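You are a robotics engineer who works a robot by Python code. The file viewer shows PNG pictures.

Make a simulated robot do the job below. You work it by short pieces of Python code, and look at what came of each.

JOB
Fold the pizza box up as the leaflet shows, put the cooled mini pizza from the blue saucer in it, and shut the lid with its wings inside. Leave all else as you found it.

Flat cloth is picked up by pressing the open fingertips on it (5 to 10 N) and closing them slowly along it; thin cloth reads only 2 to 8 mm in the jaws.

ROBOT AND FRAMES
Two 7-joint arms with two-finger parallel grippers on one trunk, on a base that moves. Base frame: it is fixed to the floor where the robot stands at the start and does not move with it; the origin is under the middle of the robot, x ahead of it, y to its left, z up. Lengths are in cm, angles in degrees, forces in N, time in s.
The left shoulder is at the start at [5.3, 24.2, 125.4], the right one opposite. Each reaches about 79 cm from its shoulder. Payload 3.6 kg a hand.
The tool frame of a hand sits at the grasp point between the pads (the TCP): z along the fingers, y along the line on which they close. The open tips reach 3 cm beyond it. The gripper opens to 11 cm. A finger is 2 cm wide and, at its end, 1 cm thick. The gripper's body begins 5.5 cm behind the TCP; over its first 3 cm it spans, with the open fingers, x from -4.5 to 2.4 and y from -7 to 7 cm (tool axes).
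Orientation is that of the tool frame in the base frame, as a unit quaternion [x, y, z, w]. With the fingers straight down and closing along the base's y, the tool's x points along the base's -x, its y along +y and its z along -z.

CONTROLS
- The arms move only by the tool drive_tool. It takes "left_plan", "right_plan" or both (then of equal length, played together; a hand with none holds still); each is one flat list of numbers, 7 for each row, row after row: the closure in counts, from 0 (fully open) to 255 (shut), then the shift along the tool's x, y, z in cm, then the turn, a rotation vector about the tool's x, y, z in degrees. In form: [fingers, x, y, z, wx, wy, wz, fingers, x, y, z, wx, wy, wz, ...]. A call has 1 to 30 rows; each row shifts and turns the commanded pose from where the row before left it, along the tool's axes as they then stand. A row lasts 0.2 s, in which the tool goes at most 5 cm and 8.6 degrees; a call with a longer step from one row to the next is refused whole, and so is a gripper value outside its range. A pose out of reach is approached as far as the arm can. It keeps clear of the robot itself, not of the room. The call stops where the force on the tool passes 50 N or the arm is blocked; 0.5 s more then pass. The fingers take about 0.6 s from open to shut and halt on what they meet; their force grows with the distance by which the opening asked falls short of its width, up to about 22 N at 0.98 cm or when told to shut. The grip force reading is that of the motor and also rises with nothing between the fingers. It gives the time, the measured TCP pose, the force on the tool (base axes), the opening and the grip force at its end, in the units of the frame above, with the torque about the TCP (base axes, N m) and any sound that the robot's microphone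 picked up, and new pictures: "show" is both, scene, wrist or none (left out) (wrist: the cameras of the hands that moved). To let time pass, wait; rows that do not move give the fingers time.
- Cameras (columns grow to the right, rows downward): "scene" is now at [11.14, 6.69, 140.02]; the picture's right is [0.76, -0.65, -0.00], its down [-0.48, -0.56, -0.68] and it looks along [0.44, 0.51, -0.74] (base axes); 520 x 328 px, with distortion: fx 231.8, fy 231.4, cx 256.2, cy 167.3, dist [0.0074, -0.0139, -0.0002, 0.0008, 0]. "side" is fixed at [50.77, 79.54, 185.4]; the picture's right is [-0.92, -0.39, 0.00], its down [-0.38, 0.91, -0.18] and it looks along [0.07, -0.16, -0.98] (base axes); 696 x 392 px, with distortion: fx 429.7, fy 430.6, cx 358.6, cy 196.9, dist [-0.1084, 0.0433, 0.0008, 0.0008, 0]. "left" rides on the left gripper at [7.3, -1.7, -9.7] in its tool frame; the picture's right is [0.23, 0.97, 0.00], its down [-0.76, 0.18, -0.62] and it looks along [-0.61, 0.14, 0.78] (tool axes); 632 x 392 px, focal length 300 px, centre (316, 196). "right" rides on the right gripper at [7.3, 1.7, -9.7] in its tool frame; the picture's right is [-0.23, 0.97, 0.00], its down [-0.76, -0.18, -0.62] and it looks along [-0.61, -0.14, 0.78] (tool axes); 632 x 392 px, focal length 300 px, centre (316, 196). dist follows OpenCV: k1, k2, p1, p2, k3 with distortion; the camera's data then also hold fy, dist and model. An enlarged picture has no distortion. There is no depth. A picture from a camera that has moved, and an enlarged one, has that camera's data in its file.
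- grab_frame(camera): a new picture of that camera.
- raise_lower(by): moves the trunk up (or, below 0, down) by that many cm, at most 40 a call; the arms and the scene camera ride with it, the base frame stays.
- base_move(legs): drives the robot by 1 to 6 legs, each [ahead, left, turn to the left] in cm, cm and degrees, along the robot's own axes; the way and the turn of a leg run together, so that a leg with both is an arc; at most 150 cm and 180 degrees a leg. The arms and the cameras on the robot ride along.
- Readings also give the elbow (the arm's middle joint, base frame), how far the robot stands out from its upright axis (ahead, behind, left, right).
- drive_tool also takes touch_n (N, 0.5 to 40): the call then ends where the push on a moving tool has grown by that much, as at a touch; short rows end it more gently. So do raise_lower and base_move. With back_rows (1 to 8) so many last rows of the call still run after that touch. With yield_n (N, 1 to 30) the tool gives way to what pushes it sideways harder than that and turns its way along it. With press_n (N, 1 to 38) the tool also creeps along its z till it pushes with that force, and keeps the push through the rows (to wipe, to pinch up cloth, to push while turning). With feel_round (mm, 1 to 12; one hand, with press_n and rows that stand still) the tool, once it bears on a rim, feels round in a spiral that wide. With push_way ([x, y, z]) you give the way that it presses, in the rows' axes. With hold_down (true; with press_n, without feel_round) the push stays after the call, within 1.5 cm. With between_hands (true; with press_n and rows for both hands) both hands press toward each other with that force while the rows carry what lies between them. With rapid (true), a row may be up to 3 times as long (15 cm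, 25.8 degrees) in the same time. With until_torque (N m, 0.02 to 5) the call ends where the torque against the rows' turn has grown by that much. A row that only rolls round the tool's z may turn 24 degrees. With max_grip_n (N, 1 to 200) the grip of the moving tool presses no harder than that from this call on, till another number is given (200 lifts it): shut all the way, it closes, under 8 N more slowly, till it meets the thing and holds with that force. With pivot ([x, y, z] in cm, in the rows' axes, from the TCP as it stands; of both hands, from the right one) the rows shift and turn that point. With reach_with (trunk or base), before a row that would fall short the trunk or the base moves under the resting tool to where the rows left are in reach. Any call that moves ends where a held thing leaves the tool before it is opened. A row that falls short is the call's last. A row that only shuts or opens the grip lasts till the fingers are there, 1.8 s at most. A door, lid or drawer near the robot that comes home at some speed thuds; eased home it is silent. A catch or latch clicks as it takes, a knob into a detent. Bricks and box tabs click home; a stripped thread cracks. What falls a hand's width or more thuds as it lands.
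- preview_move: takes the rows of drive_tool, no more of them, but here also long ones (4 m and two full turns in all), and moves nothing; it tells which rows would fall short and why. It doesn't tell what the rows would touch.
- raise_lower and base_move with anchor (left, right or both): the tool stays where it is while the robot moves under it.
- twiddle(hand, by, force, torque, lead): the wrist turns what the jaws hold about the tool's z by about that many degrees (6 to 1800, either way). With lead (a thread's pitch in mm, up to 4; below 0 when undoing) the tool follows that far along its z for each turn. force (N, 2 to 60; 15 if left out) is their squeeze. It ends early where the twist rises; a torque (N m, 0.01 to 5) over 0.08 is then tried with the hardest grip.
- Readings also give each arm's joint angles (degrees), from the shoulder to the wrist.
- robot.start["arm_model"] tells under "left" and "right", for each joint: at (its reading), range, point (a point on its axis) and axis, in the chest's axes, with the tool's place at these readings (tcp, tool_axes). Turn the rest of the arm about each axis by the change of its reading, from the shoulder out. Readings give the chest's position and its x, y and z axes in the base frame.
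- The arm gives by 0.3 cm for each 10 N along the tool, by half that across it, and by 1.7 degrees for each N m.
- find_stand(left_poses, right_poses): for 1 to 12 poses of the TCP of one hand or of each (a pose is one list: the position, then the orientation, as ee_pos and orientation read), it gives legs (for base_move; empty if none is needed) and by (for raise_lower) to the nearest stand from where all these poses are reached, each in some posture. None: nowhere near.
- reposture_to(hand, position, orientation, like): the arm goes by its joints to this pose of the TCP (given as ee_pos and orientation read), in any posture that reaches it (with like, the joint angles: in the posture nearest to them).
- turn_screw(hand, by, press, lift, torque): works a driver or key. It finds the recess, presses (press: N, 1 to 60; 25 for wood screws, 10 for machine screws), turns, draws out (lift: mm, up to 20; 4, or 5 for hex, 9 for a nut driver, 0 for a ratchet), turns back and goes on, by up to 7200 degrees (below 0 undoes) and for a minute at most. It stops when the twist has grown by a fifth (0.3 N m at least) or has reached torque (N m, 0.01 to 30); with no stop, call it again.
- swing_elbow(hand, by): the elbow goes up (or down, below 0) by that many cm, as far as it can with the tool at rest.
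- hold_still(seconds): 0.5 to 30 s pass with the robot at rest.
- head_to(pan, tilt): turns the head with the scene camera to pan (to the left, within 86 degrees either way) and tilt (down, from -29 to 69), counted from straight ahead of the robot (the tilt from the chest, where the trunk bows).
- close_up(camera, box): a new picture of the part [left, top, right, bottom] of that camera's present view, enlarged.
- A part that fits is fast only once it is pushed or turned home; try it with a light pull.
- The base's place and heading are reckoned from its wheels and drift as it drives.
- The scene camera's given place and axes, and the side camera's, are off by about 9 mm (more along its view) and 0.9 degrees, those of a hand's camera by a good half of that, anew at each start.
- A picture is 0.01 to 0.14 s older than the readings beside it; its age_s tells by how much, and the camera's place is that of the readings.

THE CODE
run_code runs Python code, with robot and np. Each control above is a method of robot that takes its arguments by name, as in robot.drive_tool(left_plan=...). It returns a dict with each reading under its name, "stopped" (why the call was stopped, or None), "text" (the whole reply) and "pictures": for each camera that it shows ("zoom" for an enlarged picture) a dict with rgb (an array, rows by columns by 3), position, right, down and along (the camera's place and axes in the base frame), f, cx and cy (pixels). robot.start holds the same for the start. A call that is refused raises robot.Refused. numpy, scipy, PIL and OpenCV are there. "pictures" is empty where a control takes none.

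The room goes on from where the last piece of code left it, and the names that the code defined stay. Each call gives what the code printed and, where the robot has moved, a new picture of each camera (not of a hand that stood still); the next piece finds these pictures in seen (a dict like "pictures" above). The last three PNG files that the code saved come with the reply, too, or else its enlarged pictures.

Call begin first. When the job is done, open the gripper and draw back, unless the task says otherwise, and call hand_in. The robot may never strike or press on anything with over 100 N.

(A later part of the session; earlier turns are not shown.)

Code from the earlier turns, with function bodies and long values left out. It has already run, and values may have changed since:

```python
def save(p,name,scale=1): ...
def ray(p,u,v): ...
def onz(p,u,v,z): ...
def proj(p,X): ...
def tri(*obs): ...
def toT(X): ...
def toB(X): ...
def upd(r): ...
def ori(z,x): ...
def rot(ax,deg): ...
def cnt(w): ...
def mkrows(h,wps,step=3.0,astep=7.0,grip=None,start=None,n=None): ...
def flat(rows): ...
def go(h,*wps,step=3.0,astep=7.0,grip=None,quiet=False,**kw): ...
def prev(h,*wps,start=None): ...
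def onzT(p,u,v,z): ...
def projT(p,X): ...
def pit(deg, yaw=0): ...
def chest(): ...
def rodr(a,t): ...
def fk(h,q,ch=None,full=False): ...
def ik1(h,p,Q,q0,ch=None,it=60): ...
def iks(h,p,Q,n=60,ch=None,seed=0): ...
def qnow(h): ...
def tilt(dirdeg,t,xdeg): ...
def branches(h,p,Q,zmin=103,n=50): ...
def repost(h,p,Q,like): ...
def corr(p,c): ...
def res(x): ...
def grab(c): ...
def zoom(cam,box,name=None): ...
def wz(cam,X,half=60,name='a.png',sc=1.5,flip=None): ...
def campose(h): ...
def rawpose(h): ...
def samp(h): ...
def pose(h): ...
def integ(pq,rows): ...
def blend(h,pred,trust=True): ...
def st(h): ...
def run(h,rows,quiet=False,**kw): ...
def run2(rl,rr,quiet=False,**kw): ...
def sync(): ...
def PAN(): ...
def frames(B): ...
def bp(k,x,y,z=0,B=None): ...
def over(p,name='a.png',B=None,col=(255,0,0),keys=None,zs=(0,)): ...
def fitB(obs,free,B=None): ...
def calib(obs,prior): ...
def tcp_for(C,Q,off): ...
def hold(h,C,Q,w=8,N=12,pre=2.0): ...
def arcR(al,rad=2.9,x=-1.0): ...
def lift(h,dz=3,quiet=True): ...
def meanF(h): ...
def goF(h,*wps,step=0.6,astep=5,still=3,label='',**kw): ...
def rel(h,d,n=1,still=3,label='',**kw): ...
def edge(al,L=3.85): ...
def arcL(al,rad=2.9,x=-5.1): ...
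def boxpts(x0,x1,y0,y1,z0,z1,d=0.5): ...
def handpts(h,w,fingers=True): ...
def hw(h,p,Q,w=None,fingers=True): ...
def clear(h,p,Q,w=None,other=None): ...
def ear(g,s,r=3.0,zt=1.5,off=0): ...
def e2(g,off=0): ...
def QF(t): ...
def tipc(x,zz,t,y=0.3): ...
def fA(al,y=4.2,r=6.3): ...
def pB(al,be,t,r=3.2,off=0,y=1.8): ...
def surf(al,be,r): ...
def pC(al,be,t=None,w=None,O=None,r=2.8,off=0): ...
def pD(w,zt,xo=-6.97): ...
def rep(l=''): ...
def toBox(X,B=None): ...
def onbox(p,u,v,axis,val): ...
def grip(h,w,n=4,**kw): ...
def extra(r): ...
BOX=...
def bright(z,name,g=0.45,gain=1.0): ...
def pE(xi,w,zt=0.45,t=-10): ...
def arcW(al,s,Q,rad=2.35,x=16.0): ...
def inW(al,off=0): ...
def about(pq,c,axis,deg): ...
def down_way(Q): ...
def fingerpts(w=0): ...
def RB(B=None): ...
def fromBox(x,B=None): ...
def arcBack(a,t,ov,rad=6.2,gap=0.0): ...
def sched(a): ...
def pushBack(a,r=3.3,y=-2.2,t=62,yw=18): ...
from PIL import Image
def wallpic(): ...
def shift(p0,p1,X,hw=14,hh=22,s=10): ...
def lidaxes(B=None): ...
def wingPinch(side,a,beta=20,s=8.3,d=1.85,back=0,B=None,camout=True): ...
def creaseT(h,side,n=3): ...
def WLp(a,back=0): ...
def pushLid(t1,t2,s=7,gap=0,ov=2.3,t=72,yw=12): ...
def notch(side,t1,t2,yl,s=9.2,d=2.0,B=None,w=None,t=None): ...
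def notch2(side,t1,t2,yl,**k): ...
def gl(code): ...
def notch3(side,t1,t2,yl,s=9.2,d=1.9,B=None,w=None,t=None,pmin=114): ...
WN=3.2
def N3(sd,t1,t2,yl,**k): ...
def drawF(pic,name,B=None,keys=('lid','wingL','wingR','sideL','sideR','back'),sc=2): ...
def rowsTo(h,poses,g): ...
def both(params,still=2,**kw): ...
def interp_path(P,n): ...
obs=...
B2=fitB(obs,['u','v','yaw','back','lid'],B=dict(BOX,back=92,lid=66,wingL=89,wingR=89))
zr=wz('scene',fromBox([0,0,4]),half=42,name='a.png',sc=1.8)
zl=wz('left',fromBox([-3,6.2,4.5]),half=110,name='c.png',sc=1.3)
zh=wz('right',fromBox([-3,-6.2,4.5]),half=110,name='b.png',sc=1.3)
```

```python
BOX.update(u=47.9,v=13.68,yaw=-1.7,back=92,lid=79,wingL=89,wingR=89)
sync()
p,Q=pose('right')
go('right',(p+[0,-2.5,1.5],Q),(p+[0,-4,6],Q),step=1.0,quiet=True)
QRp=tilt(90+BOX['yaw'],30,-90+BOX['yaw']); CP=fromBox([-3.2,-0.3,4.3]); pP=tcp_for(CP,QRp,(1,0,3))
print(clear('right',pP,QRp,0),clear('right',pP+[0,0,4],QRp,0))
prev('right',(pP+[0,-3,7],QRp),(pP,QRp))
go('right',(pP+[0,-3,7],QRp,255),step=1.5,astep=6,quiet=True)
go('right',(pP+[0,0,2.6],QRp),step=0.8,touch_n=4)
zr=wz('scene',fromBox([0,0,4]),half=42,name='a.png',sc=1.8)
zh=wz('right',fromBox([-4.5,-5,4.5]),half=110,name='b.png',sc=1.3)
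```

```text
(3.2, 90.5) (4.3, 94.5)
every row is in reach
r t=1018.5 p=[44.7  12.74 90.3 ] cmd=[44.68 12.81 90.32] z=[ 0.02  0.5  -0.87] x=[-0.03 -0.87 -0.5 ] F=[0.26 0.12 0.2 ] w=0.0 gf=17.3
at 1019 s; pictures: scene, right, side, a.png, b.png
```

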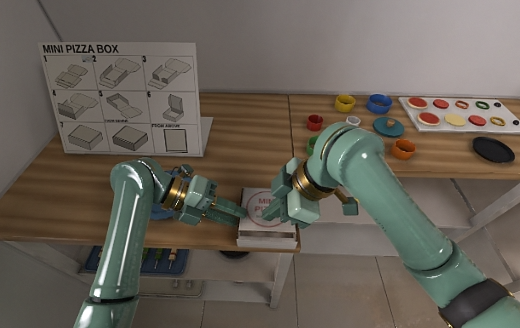

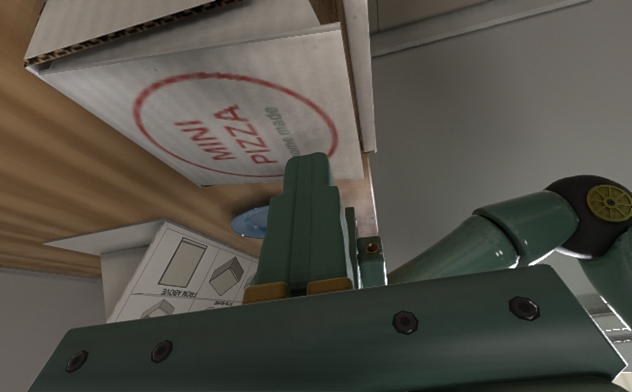

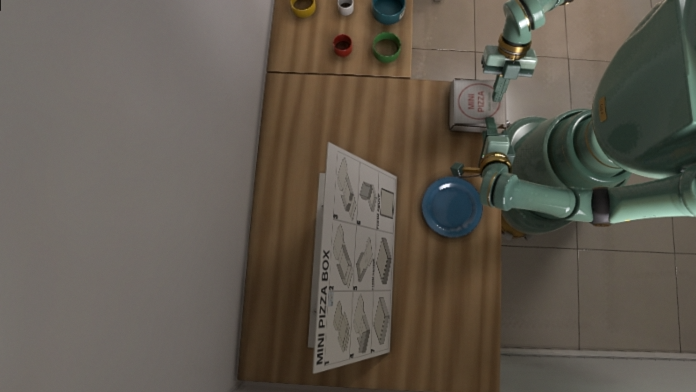

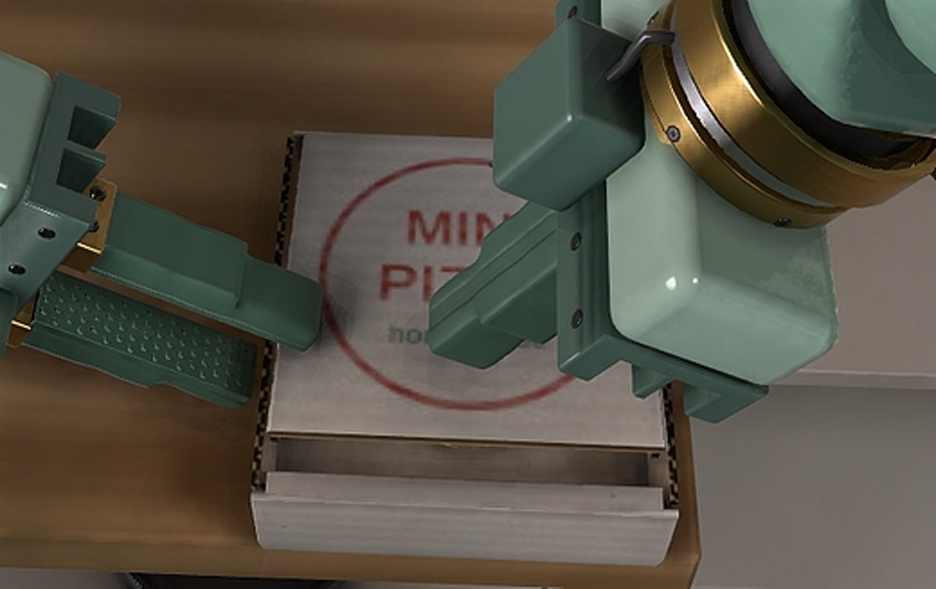

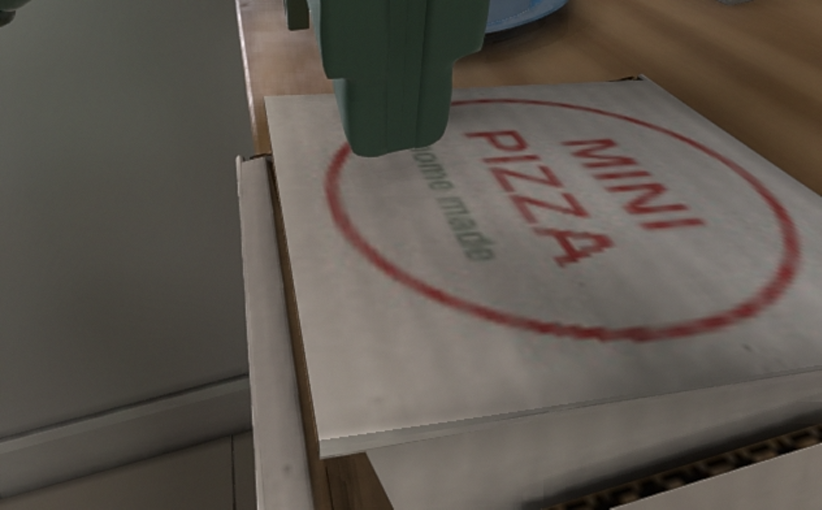

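```python
for dz in (1.4,0.9,0.5,0.2):
    goF('right',(pP+[0,0,dz],QRp),step=0.15,label=str(dz),touch_n=8)
    if meanF('right')[2]>6: break
zr=wz('scene',fromBox([0,0,4]),half=42,name='a.png',sc=1.8)
zh=wz('right',fromBox([-5,-4,4.3]),half=90,name='b.png',sc=1.3)
zl=wz('left',fromBox([-4,6.2,4.5]),half=110,name='c.png',sc=1.3)
```

```text
1.4 r [44.6  12.73 89.25] cmd [44.66 12.81 89.16] F [ 0.08  0.06 -0.04] other [-0.    0.18  0.65] 
0.9 r [44.61 12.91 88.65] cmd [44.66 12.86 88.63] F [-0.57 -0.03  0.42] other [ 0.06  0.1  -0.05] 
0.5 r [44.7  12.86 88.41] cmd [44.68 12.85 88.27] F [-0.54  0.28  0.77] other [-0.08  0.06  0.53] 
0.2 r [44.6  12.67 87.9 ] cmd [44.66 12.8  87.92] F [-0.03  0.71  0.75] other [-0.04 -0.    0.02]
at 1025 s; pictures: scene, right, side, a.png, b.png, c.png
```

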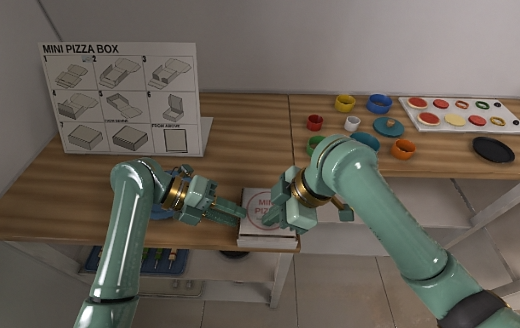

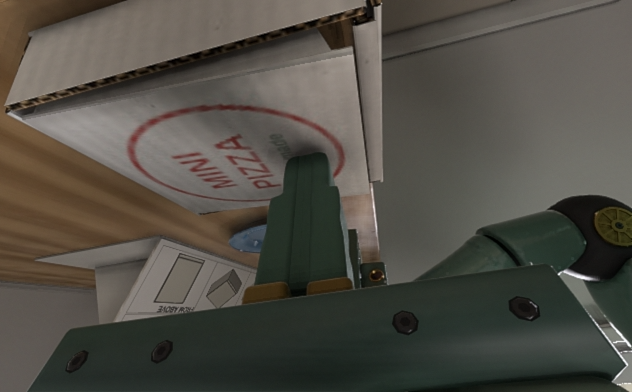

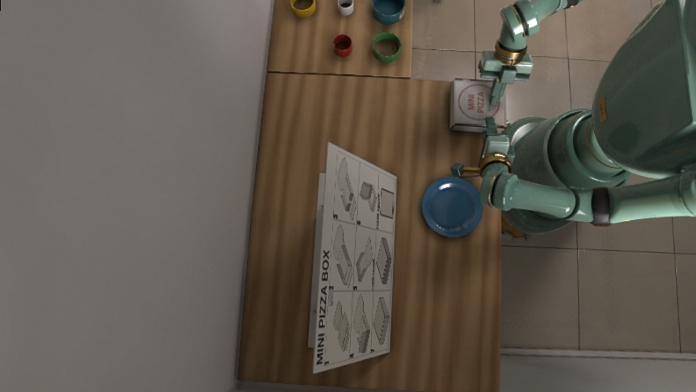

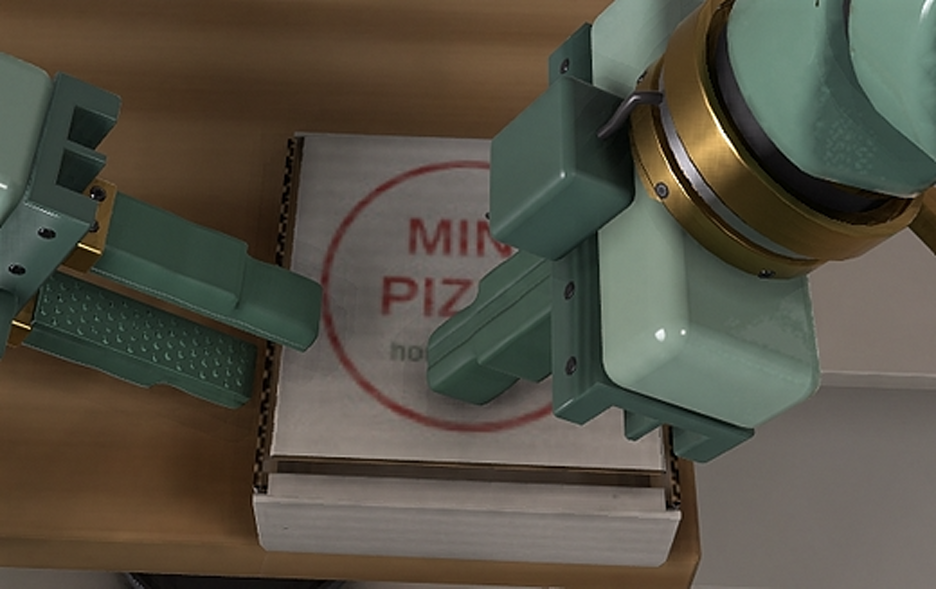

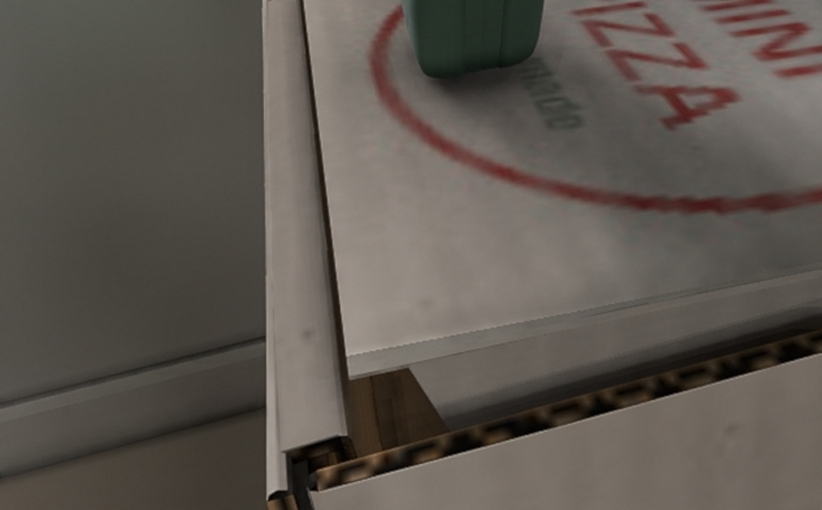

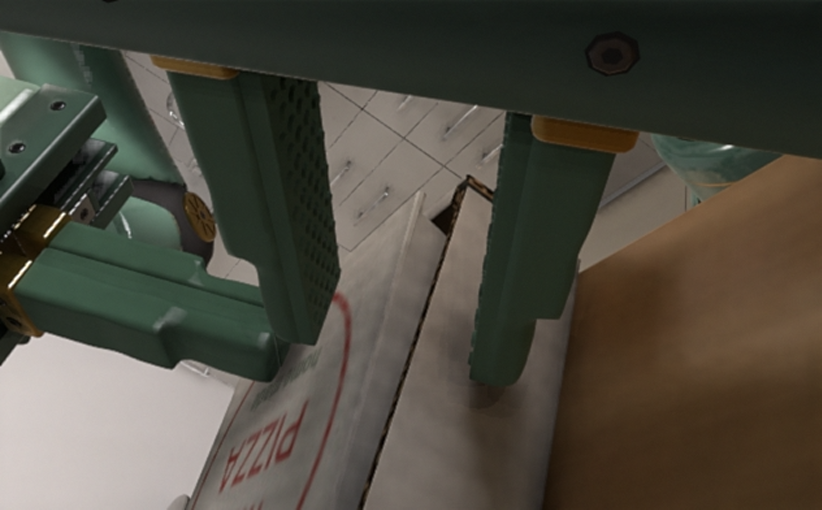

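```python
p,Q=pose('left')
go('left',(p+[0,1.5,0.8],Q),(p+[0,3,3],Q),step=0.6,quiet=True)
for dz in (-0.1,-0.35,-0.55,-0.75):
    goF('right',(pP+[0,0,dz],QRp),step=0.1,label=str(dz),touch_n=8,still=5)
    if meanF('right')[2]>4: break
zr=wz('scene',fromBox([0,0,4]),half=42,name='a.png',sc=1.8)
zh=wz('right',fromBox([-5,-4,4.3]),half=90,name='b.png',sc=1.3)
zl=wz('left',fromBox([-2,6.2,4.5]),half=130,name='c.png',sc=1.3)
```

```text
-0.1 r [44.71 12.9  87.66] cmd [44.68 12.86 87.64] F [-0.62 -0.23  0.95] other [ 0.21  0.2  -0.05] 
-0.35 r [44.77 12.98 87.29] cmd [44.7  12.88 87.36] F [-0.   -0.67  1.01] other [-0.18  0.06 -0.08] 
-0.55 r [44.73 12.97 87.17] cmd [44.69 12.87 87.18] F [0.05 0.52 1.06] other [-0.02  0.04 -0.27] 
-0.75 r [44.58 12.92 87.01] cmd [44.65 12.86 86.99] F [0.56 0.36 1.41] other [-0.    0.18  0.13]
at 1034 s; pictures: scene, right, left, side, a.png, b.png, c.png
```

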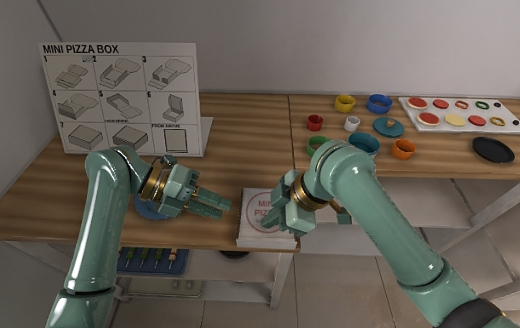

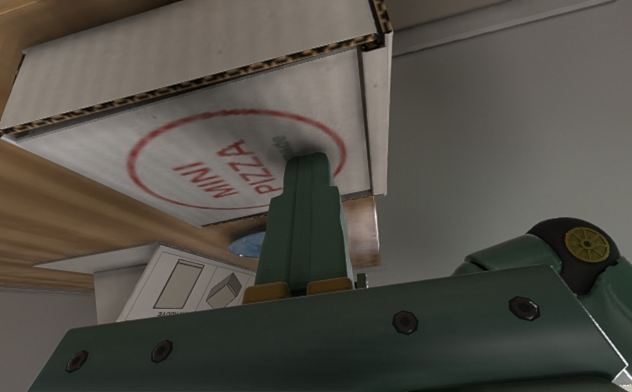

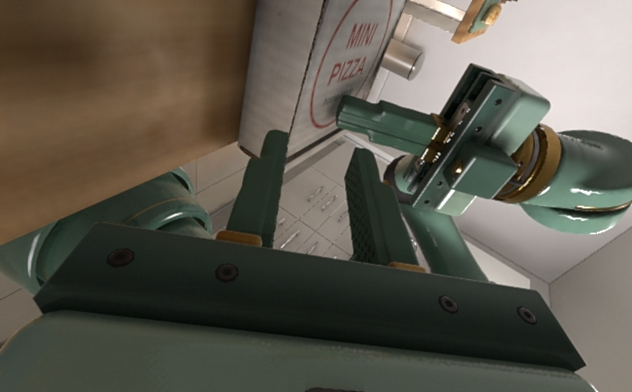

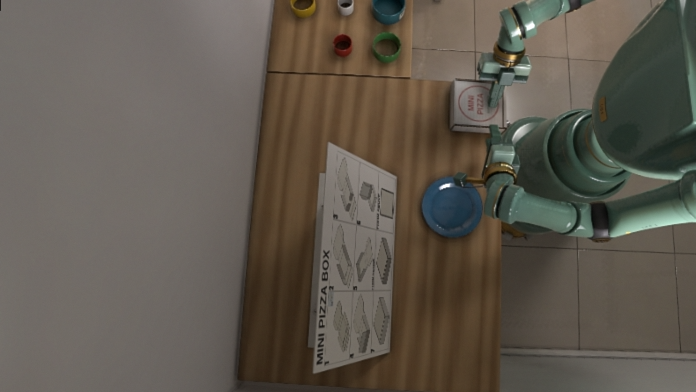

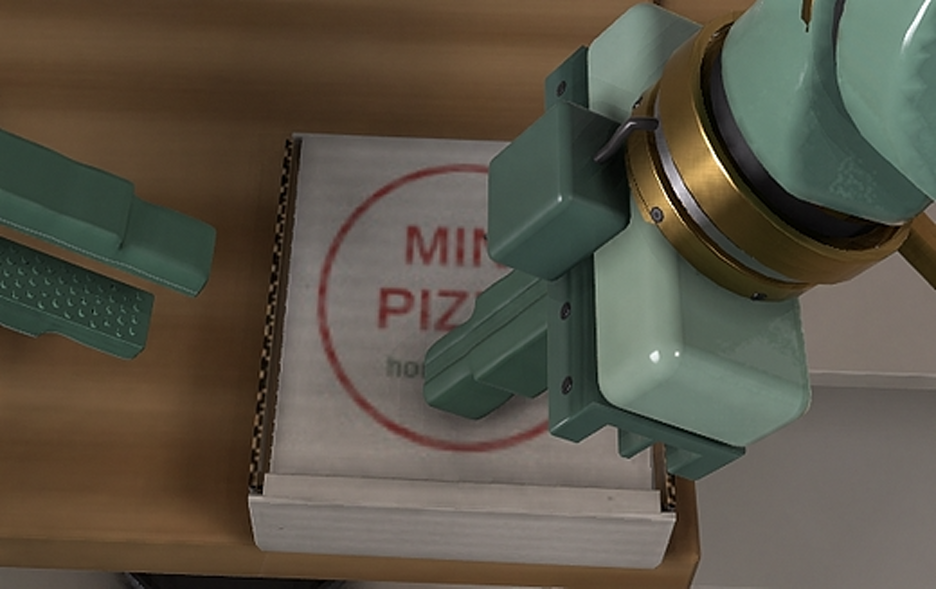

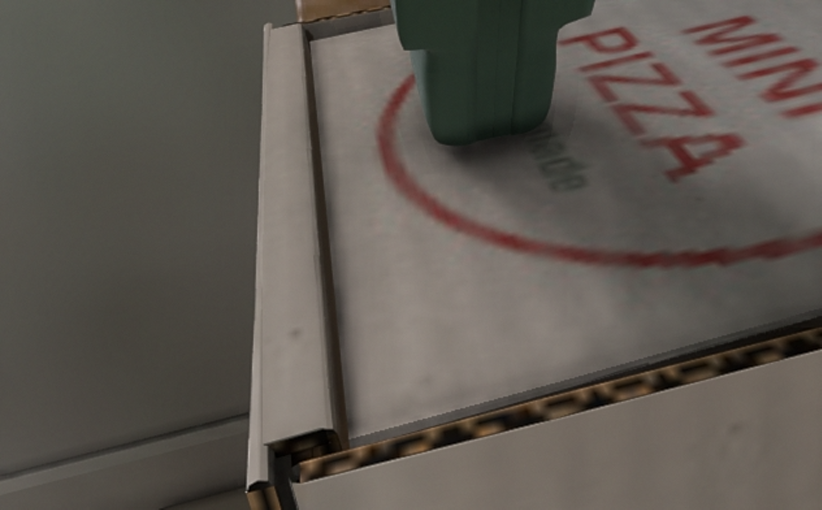

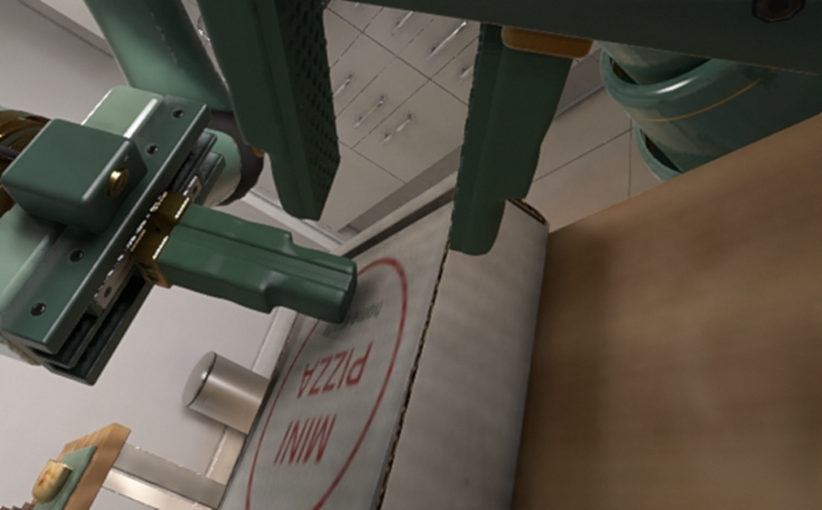

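```python
for i in range(6):
    r=robot.hold_still(seconds=15); upd(r); print(meanF('right'))
zh=wz('right',fromBox([-5,-4,4.3]),half=90,name='b.png',sc=1.3)
```

```text
[-0.36  0.    0.66]
[-0.07 -0.01  0.52]
[-0.04 -0.03  0.52]
[-0.02 -0.02  0.49]
[0.   0.06 0.44]
[-0.   -0.01  0.5 ]
at 1124 s; pictures: scene, side, b.png
```

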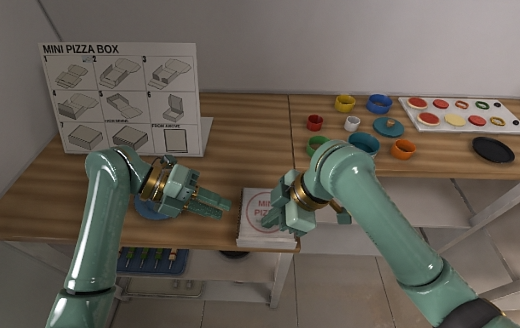

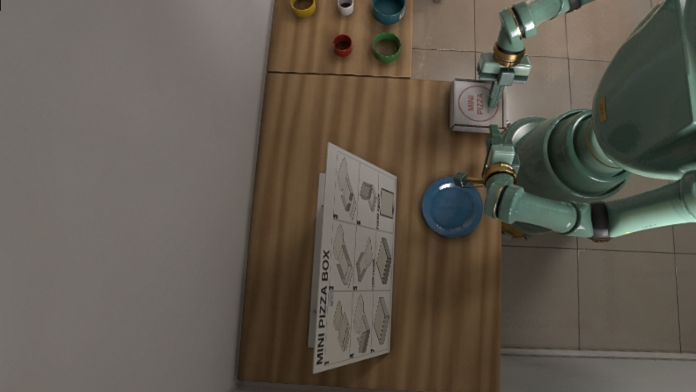

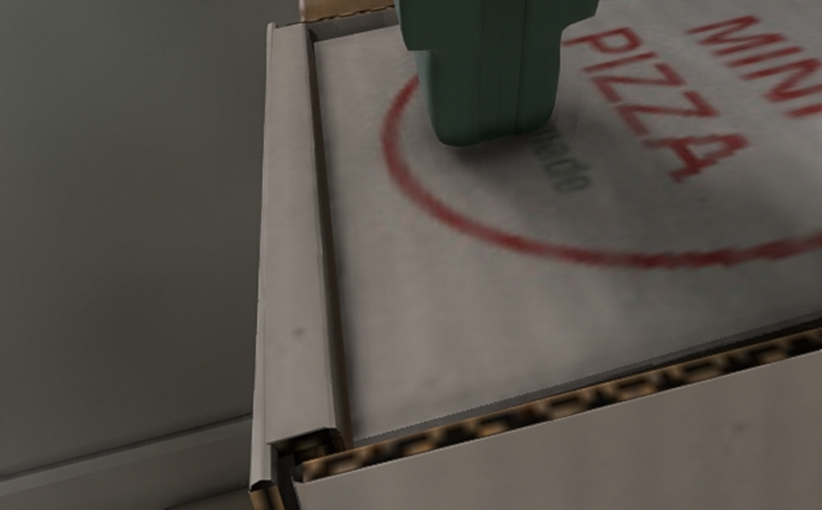

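```python
sync()
zs0=wz('scene',fromBox([-3,3,4]),half=28,name='a.png',sc=1.4)
goF('right',(pP+[0,0,0.5],QRp),step=0.08,still=5)
def lidz(pic): pass
zh1=wz('right',fromBox([-5,-4,4.3]),half=90,name='b.png',sc=1.3)
for i in range(3):
    r=robot.hold_still(seconds=10); upd(r); print(meanF('right'))
zh2=wz('right',fromBox([-5,-4,4.3]),half=90,name='c.png',sc=1.3)
zs1=wz('scene',fromBox([-3,3,4]),half=28,name='a.png',sc=1.4)
```

```text
r [44.7  12.73 88.1 ] cmd [44.68 12.81 88.2 ] F [0.11 0.26 0.24] other [0.09 0.15 0.32] 
[-0.02  0.17  0.02]
[-0.03 -0.07 -0.04]
[0.01 0.04 0.01]
at 1159 s; pictures: scene, right, side, b.png, c.png, a.png
```

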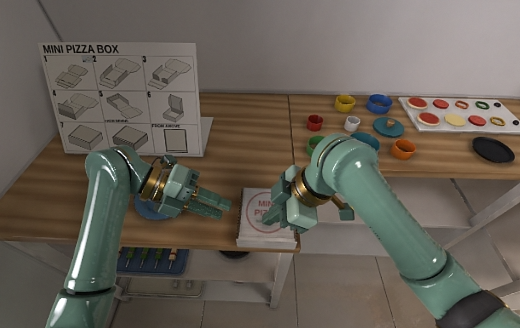

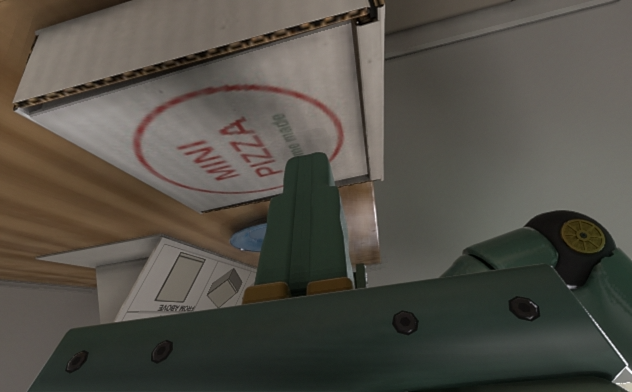

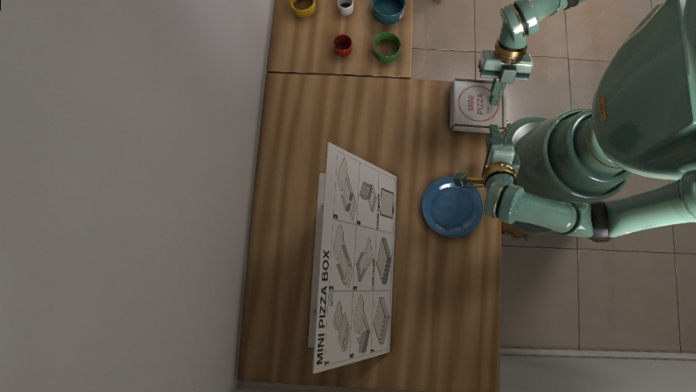

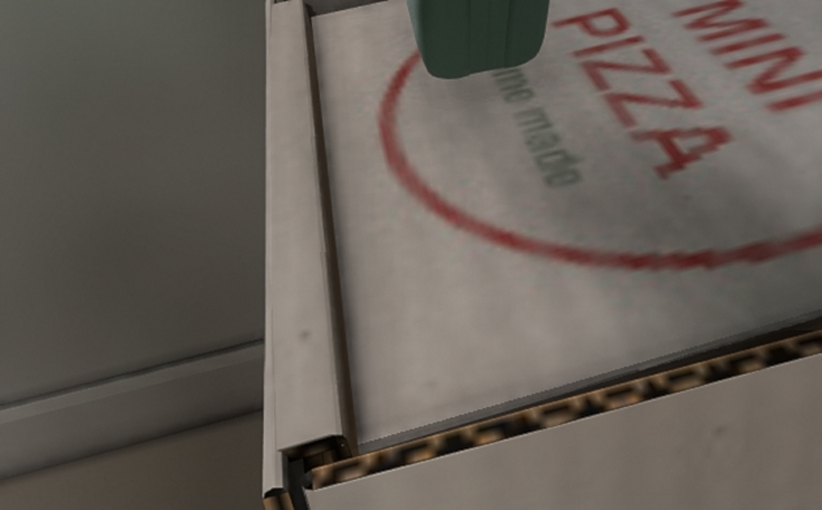

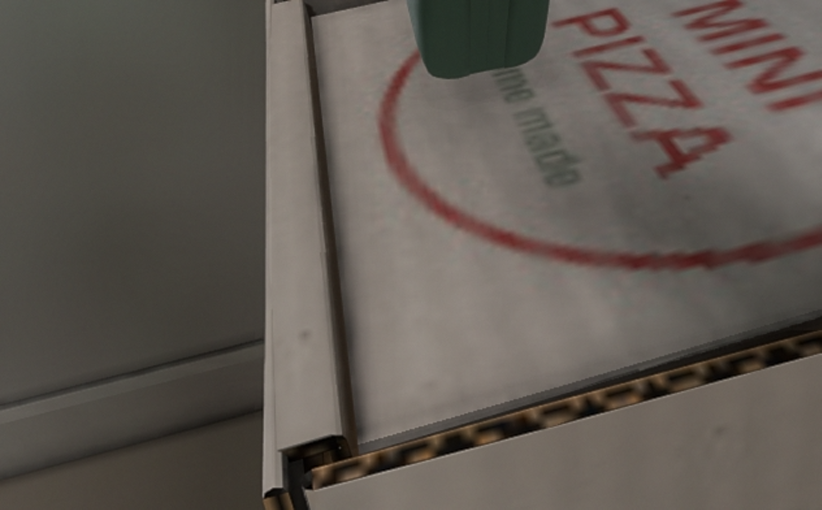

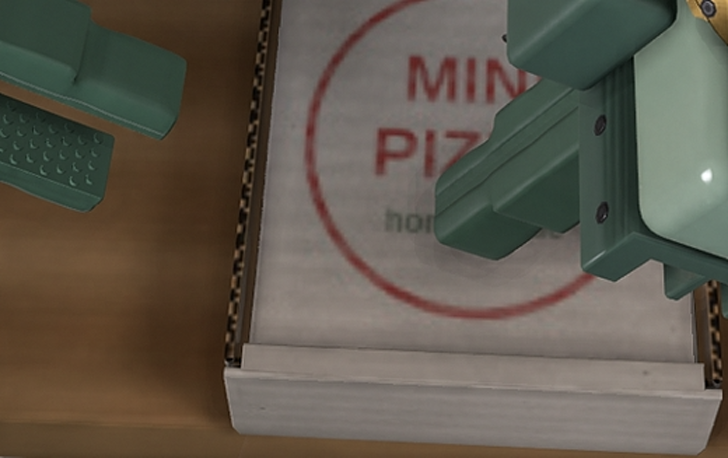

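```python
p,Q=pose('right')
go('right',(p+[0,-1,4],Q),(p+[1,-12,8],Q,cnt(7)),step=1.5,quiet=True)
p,Q=pose('left')
go('left',(p+[0,2,6],Q),step=1.5,quiet=True)
go('left',(np.array([42,27,95.]),pit(65,-20),cnt(7)),step=1.5,astep=6)
zr=wz('scene',fromBox([0,0,3]),half=42,name='a.png',sc=1.8)
zq=wz('side',fromBox([0,0,3]),half=36,name='b.png',sc=1.5)
zh=wz('right',fromBox([0,0,3]),half=110,name='c.png',sc=1.3)
```

```text
l t=1168.6 p=[41.91 26.88 95.06] cmd=[41.98 26.97 95.02] z=[ 0.4  -0.14 -0.91] x=[-0.85  0.31 -0.42] F=[-1.59 -0.25 -0.2 ] w=7.01 gf=0.2
at 1169 s; pictures: scene, right, left, side, a.png, b.png, c.png
```

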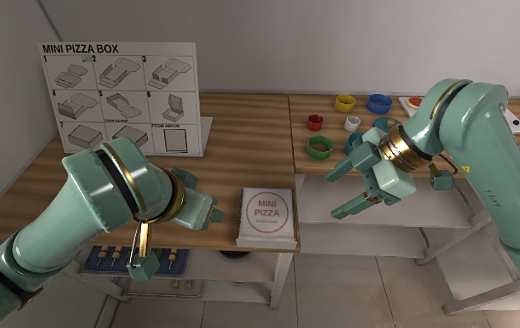

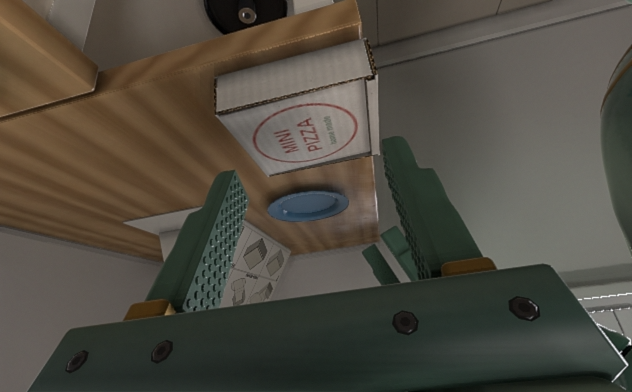

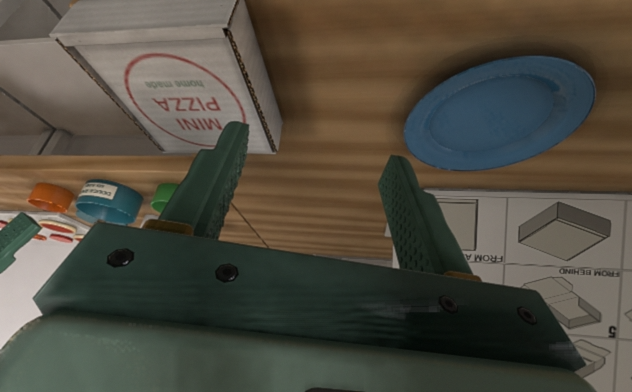

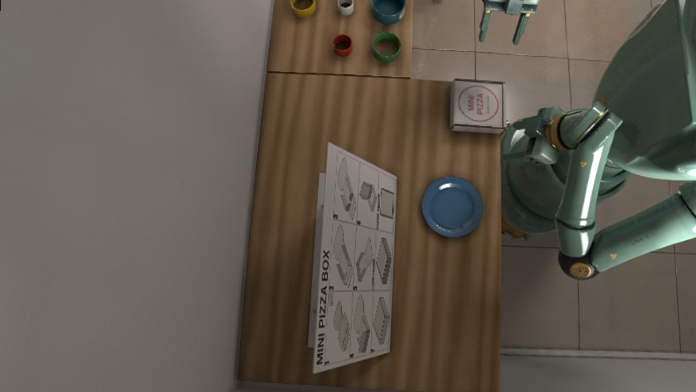

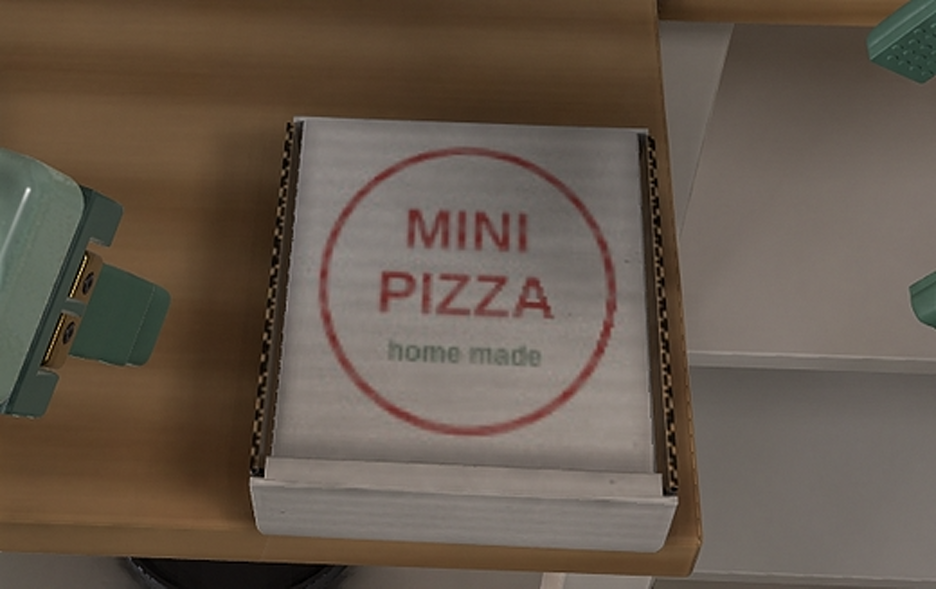

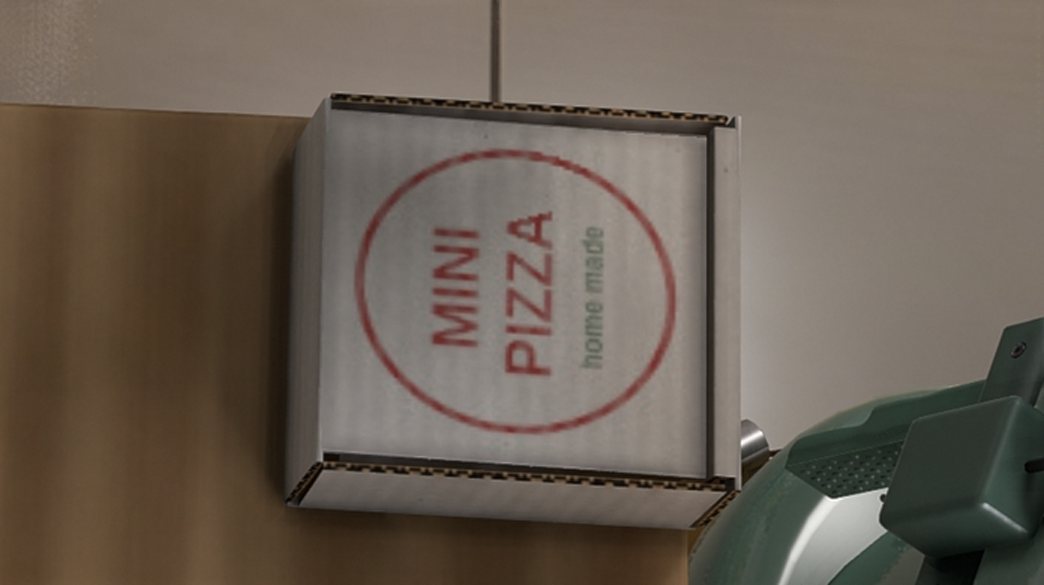

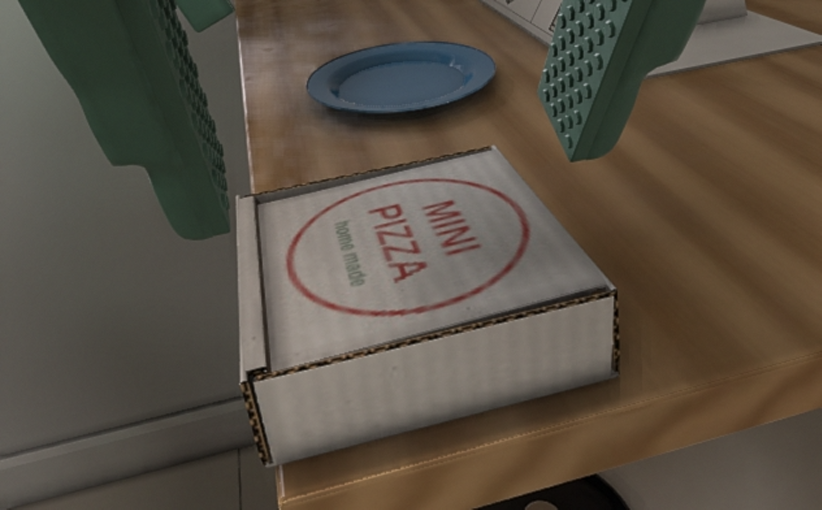

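```python
obs=[(zq,'lid',(22.8,5.75,-0.3),(705,478)),(zq,'lid',(22.8,-5.75,-0.3),(706,137)),(zq,'lid',(10.6,5.75,-0.3),(324,453)),(zq,'sideL',(6.27,10,-0.15),(323,465)),(zq,'sideR',(6.27,-10,-0.15),(333,97)),(zq,'sideR',(-6.43,-10,-0.15),(727,118)),(zq,'sideL',(-6.43,10,-0.15),(729,488)),
(zr,'sideL',(6.27,10,-0.15),(290,124)),(zr,'sideR',(6.27,-10,-0.15),(651,137)),(zr,'sideL',(-6.43,10,-0.15),(253,474)),(zr,'sideR',(-6.43,-10,-0.15),(673,494)),(zh,'lid',(22.8,5.75,-0.3),(258,205)),(zh,'sideR',(6.27,-10,-0.15),(612,293)),(zh,'sideR',(-6.43,-10,-0.15),(252,378))]
BOX.update(fitB(obs,['u','v','yaw','back','lid'],B=dict(BOX,back=92,lid=90)))
Qn=pit(72,0); Cn=fromBox([-6.9,0,1.9]); pn=tcp_for(Cn,Qn,(-1,0,3))
print(pn,clear('left',pn,Qn,7))
prev('left',(pn+[-1.3,0,8],Qn),(pn+[-1.3,0,0],Qn),(pn+[3.5,0,0],Qn))
go('left',(pn+[-1.3,0,8],Qn),step=1.5,quiet=True)
go('left',(pn+[-1.3,0,0],Qn),step=0.6,touch_n=4)
goF('left',(pn+[3.5,0,0],Qn),step=0.2,touch_n=4)
go('left',(pn+[2.0,0,0],Qn),step=0.4,quiet=True)
go('left',(pn+[1.5,0,9],Qn),step=1.0,quiet=True)
zq=wz('side',fromBox([3,0,3]),half=36,name='b.png',sc=1.5)
over(zq,'b.png',B=dict(BOX,u=BOX['u']+3.3,yaw=0),keys=['sideL','sideR','lid','back'])
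```

```text
{'u': 47.66, 'v': 13.84, 'yaw': -0.67, 'back': 92.04, 'lid': 91.7} res [ 0.  1.  0.  0.  1. -4.  4.  6.  3. -3.  4. -2.  2.  5. -3. -3.  1. -1.
 -4. -3.  4. -4.  2. -1.  5.  2.  2.  4.]
[38.88 13.92 84.77] (4.6, 89.3)
every row is in reach
l t=1174.5 p=[37.55 13.84 84.86] cmd=[37.58 13.9  84.8 ] z=[ 0.31  0.   -0.95] x=[-0.95 -0.   -0.31] F=[0.61 0.19 0.2 ] w=7.01 gf=0.0 
 l [42.31 13.87 84.73] cmd [42.36 13.91 84.76] F [-0.45 -0.18  0.2 ] other [ 0.04  0.   -0.07]
at 1184 s; pictures: scene, left, side, b.png
```

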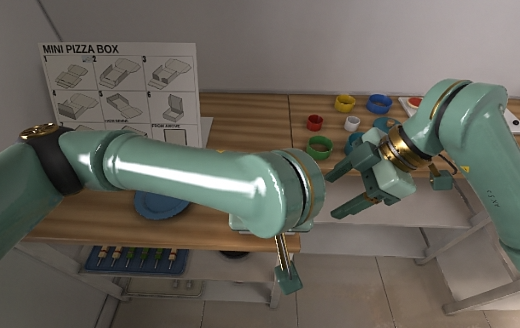

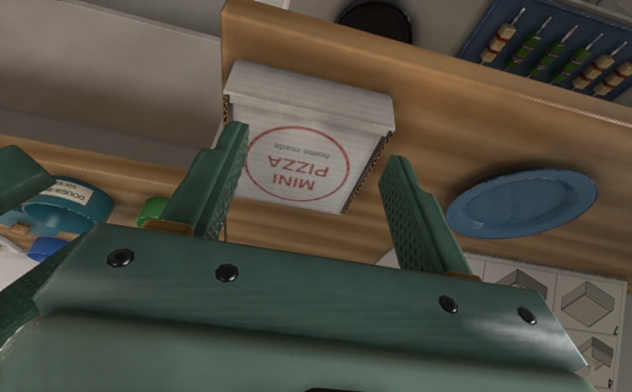

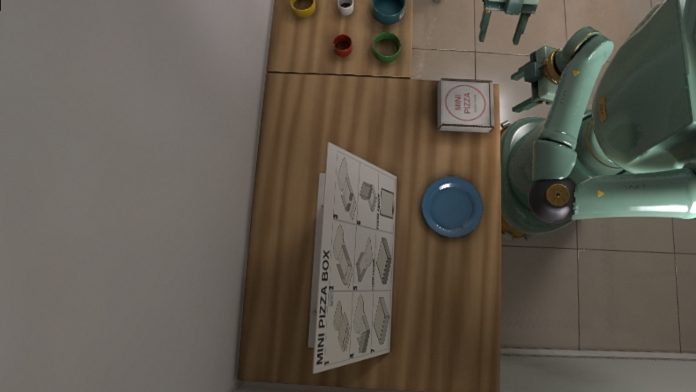

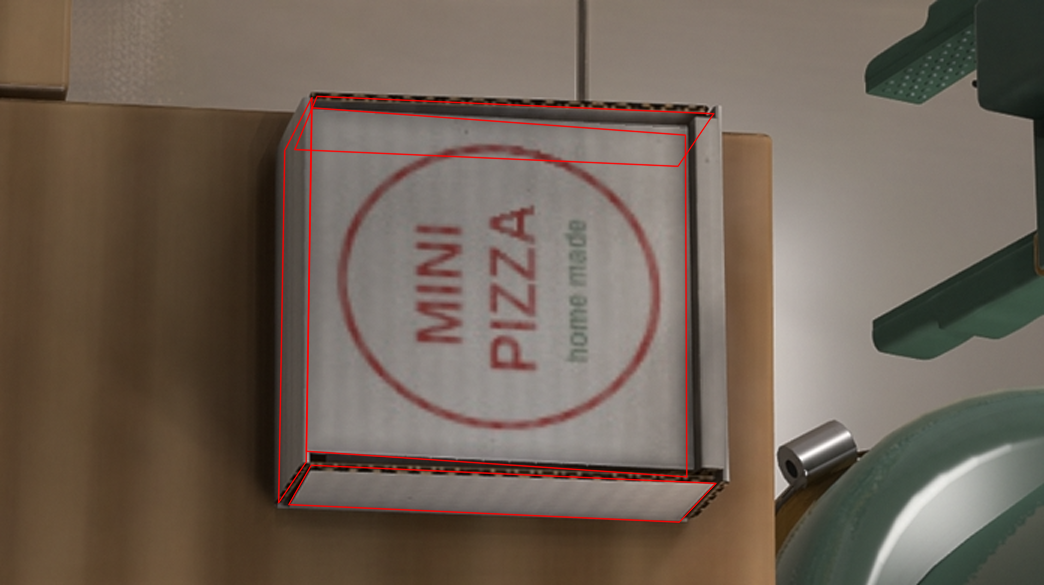

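```python
BOX.update(u=50.95,v=13.86,yaw=0)
go('left',(np.array([42,36,102.]),pit(68,-10),0),step=2.0,quiet=True)
Qs=tilt(90,20,-90); Cs=fromBox([0,-6.45,1.9]); ps=tcp_for(Cs,Qs,(-1,0,3))
print(ps,clear('right',ps,Qs,7))
prev('right',(ps+[0,-1.5,8],Qs),(ps+[0,-1.5,0],Qs),(ps+[0,2.7,0],Qs))
go('right',(ps+[0,-1.5,8],Qs,cnt(7)),step=1.5,quiet=True)
go('right',(ps+[0,-1.5,0],Qs),step=0.6,touch_n=4)
goF('right',(ps+[0,2.7,0],Qs),step=0.2,touch_n=4)
go('right',(ps+[0,1.0,0],Qs),step=0.4,quiet=True)
go('right',(ps+[0,0,9],Qs),step=1.0,quiet=True)
go('right',(np.array([45,-5,102.]),Qs,0),step=2.0)
BOX.update(v=16.4)
zA=wz('side',fromBox([0,0,3]),half=36,name='b.png',sc=1.5)
zB=wz('scene',fromBox([0,0,3]),half=42,name='a.png',sc=1.8)
```

```text
[50.95  5.44 84.71] (23.7, 89.1)
every row is in reach
r t=1191.4 p=[51.16  3.98 84.71] cmd=[51.    3.95 84.71] z=[ 0.    0.34 -0.94] x=[ 0.   -0.94 -0.34] F=[0.01 0.32 0.1 ] w=6.98 gf=0.0 
 r [51.13  8.24 84.72] cmd [51.    8.17 84.71] F [-0.23 -0.36 -0.05] other [-0.19 -0.07  0.21] 
r t=1202.2 p=[ 44.99  -4.94 101.96] cmd=[ 45.    -4.99 101.99] z=[ 0.01  0.35 -0.94] x=[ 0.   -0.94 -0.35] F=[-0.68  0.47  0.  ] w=10.97 gf=0.1
at 1202 s; pictures: scene, right, left, side, b.png, a.png
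```

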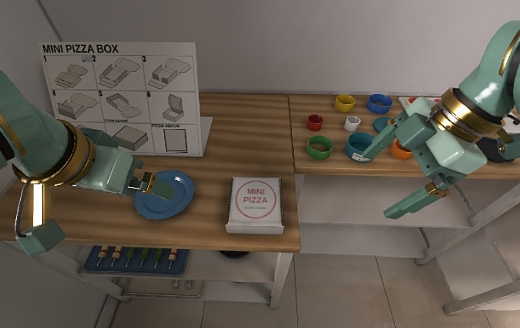

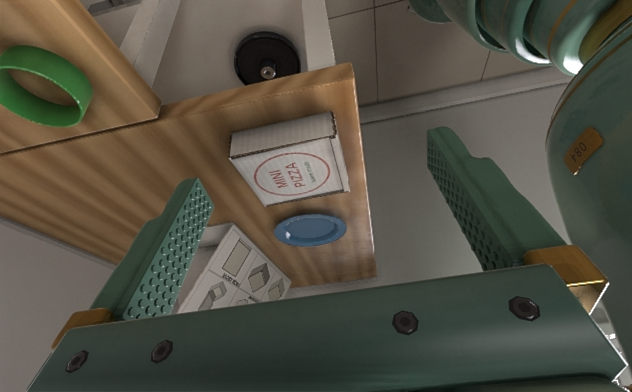

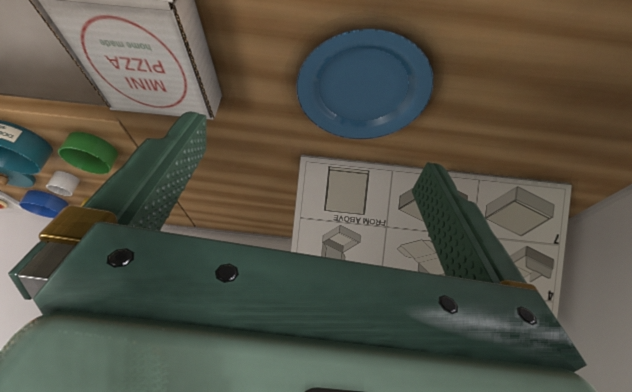

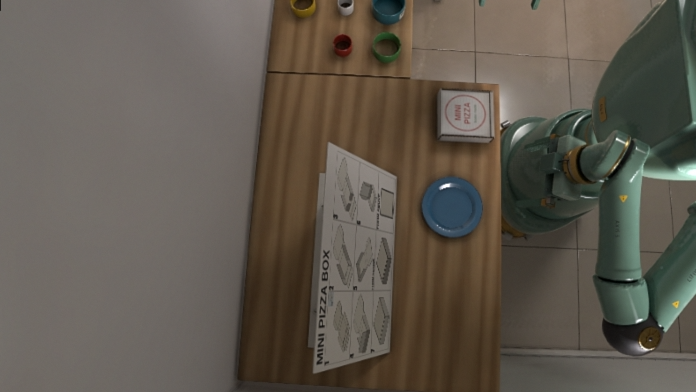

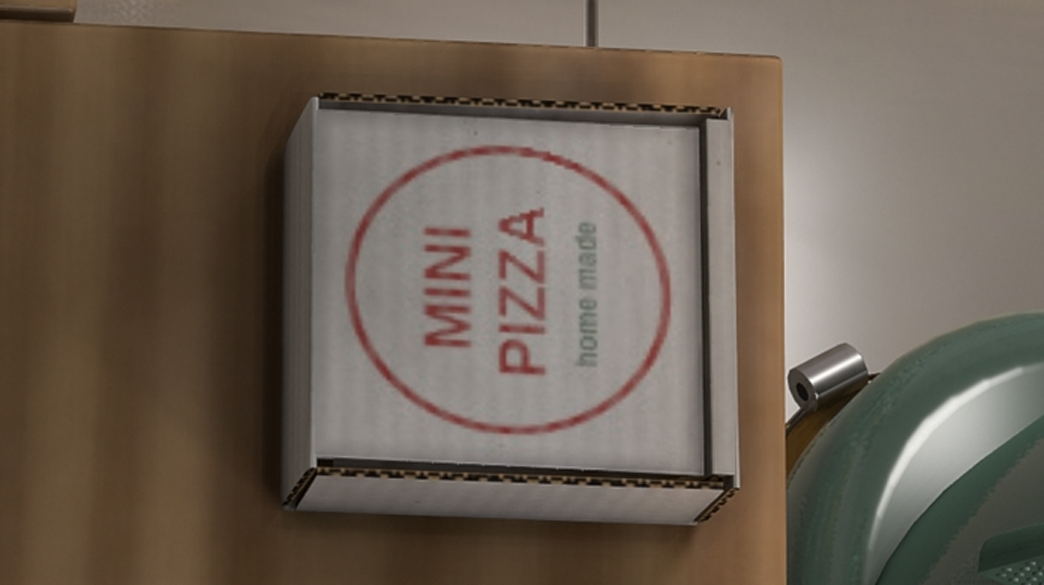

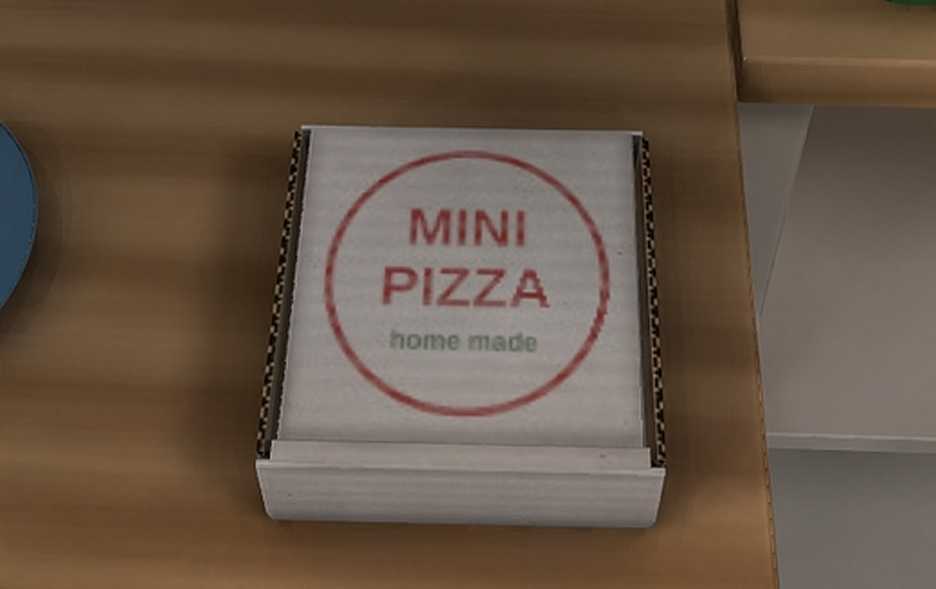

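```python
for i in range(3):
    r=robot.hold_still(seconds=30); upd(r); extra(r)
zA2=wz('side',fromBox([0,0,3]),half=36,name='b.png',sc=1.5)
zB2=wz('scene',fromBox([0,0,3]),half=42,name='a.png',sc=1.8)
for nm,X in (('logo front',fromBox([-3,0,3.8])),('logo rear',fromBox([3,0,4.1])),('roll',fromBox([-6.5,5.8,4.2]))):
    print(nm,shift(zA,zA2,X,hw=40,hh=40),shift(zB,zB2,X,hw=40,hh=30))
s0_=np.asarray(robot.start['pictures']['side']['rgb']).astype(np.uint8); s1_=np.asarray(robot.grab_frame(camera='side')['pictures']['side']['rgb']).astype(np.uint8)
Image.fromarray(np.vstack([s0_,s1_])).resize((1044,1176)).save('c.png')
```

```text
logo front [ 0. -0.  1.] [0.47 0.41 0.98]
logo rear [-0.02 -0.    1.  ] [0.47 0.35 0.98]
roll [-0.   -0.01  1.  ] [0.3  0.6  0.99]
at 1292 s; pictures: scene, side, b.png, a.png, c.png
```

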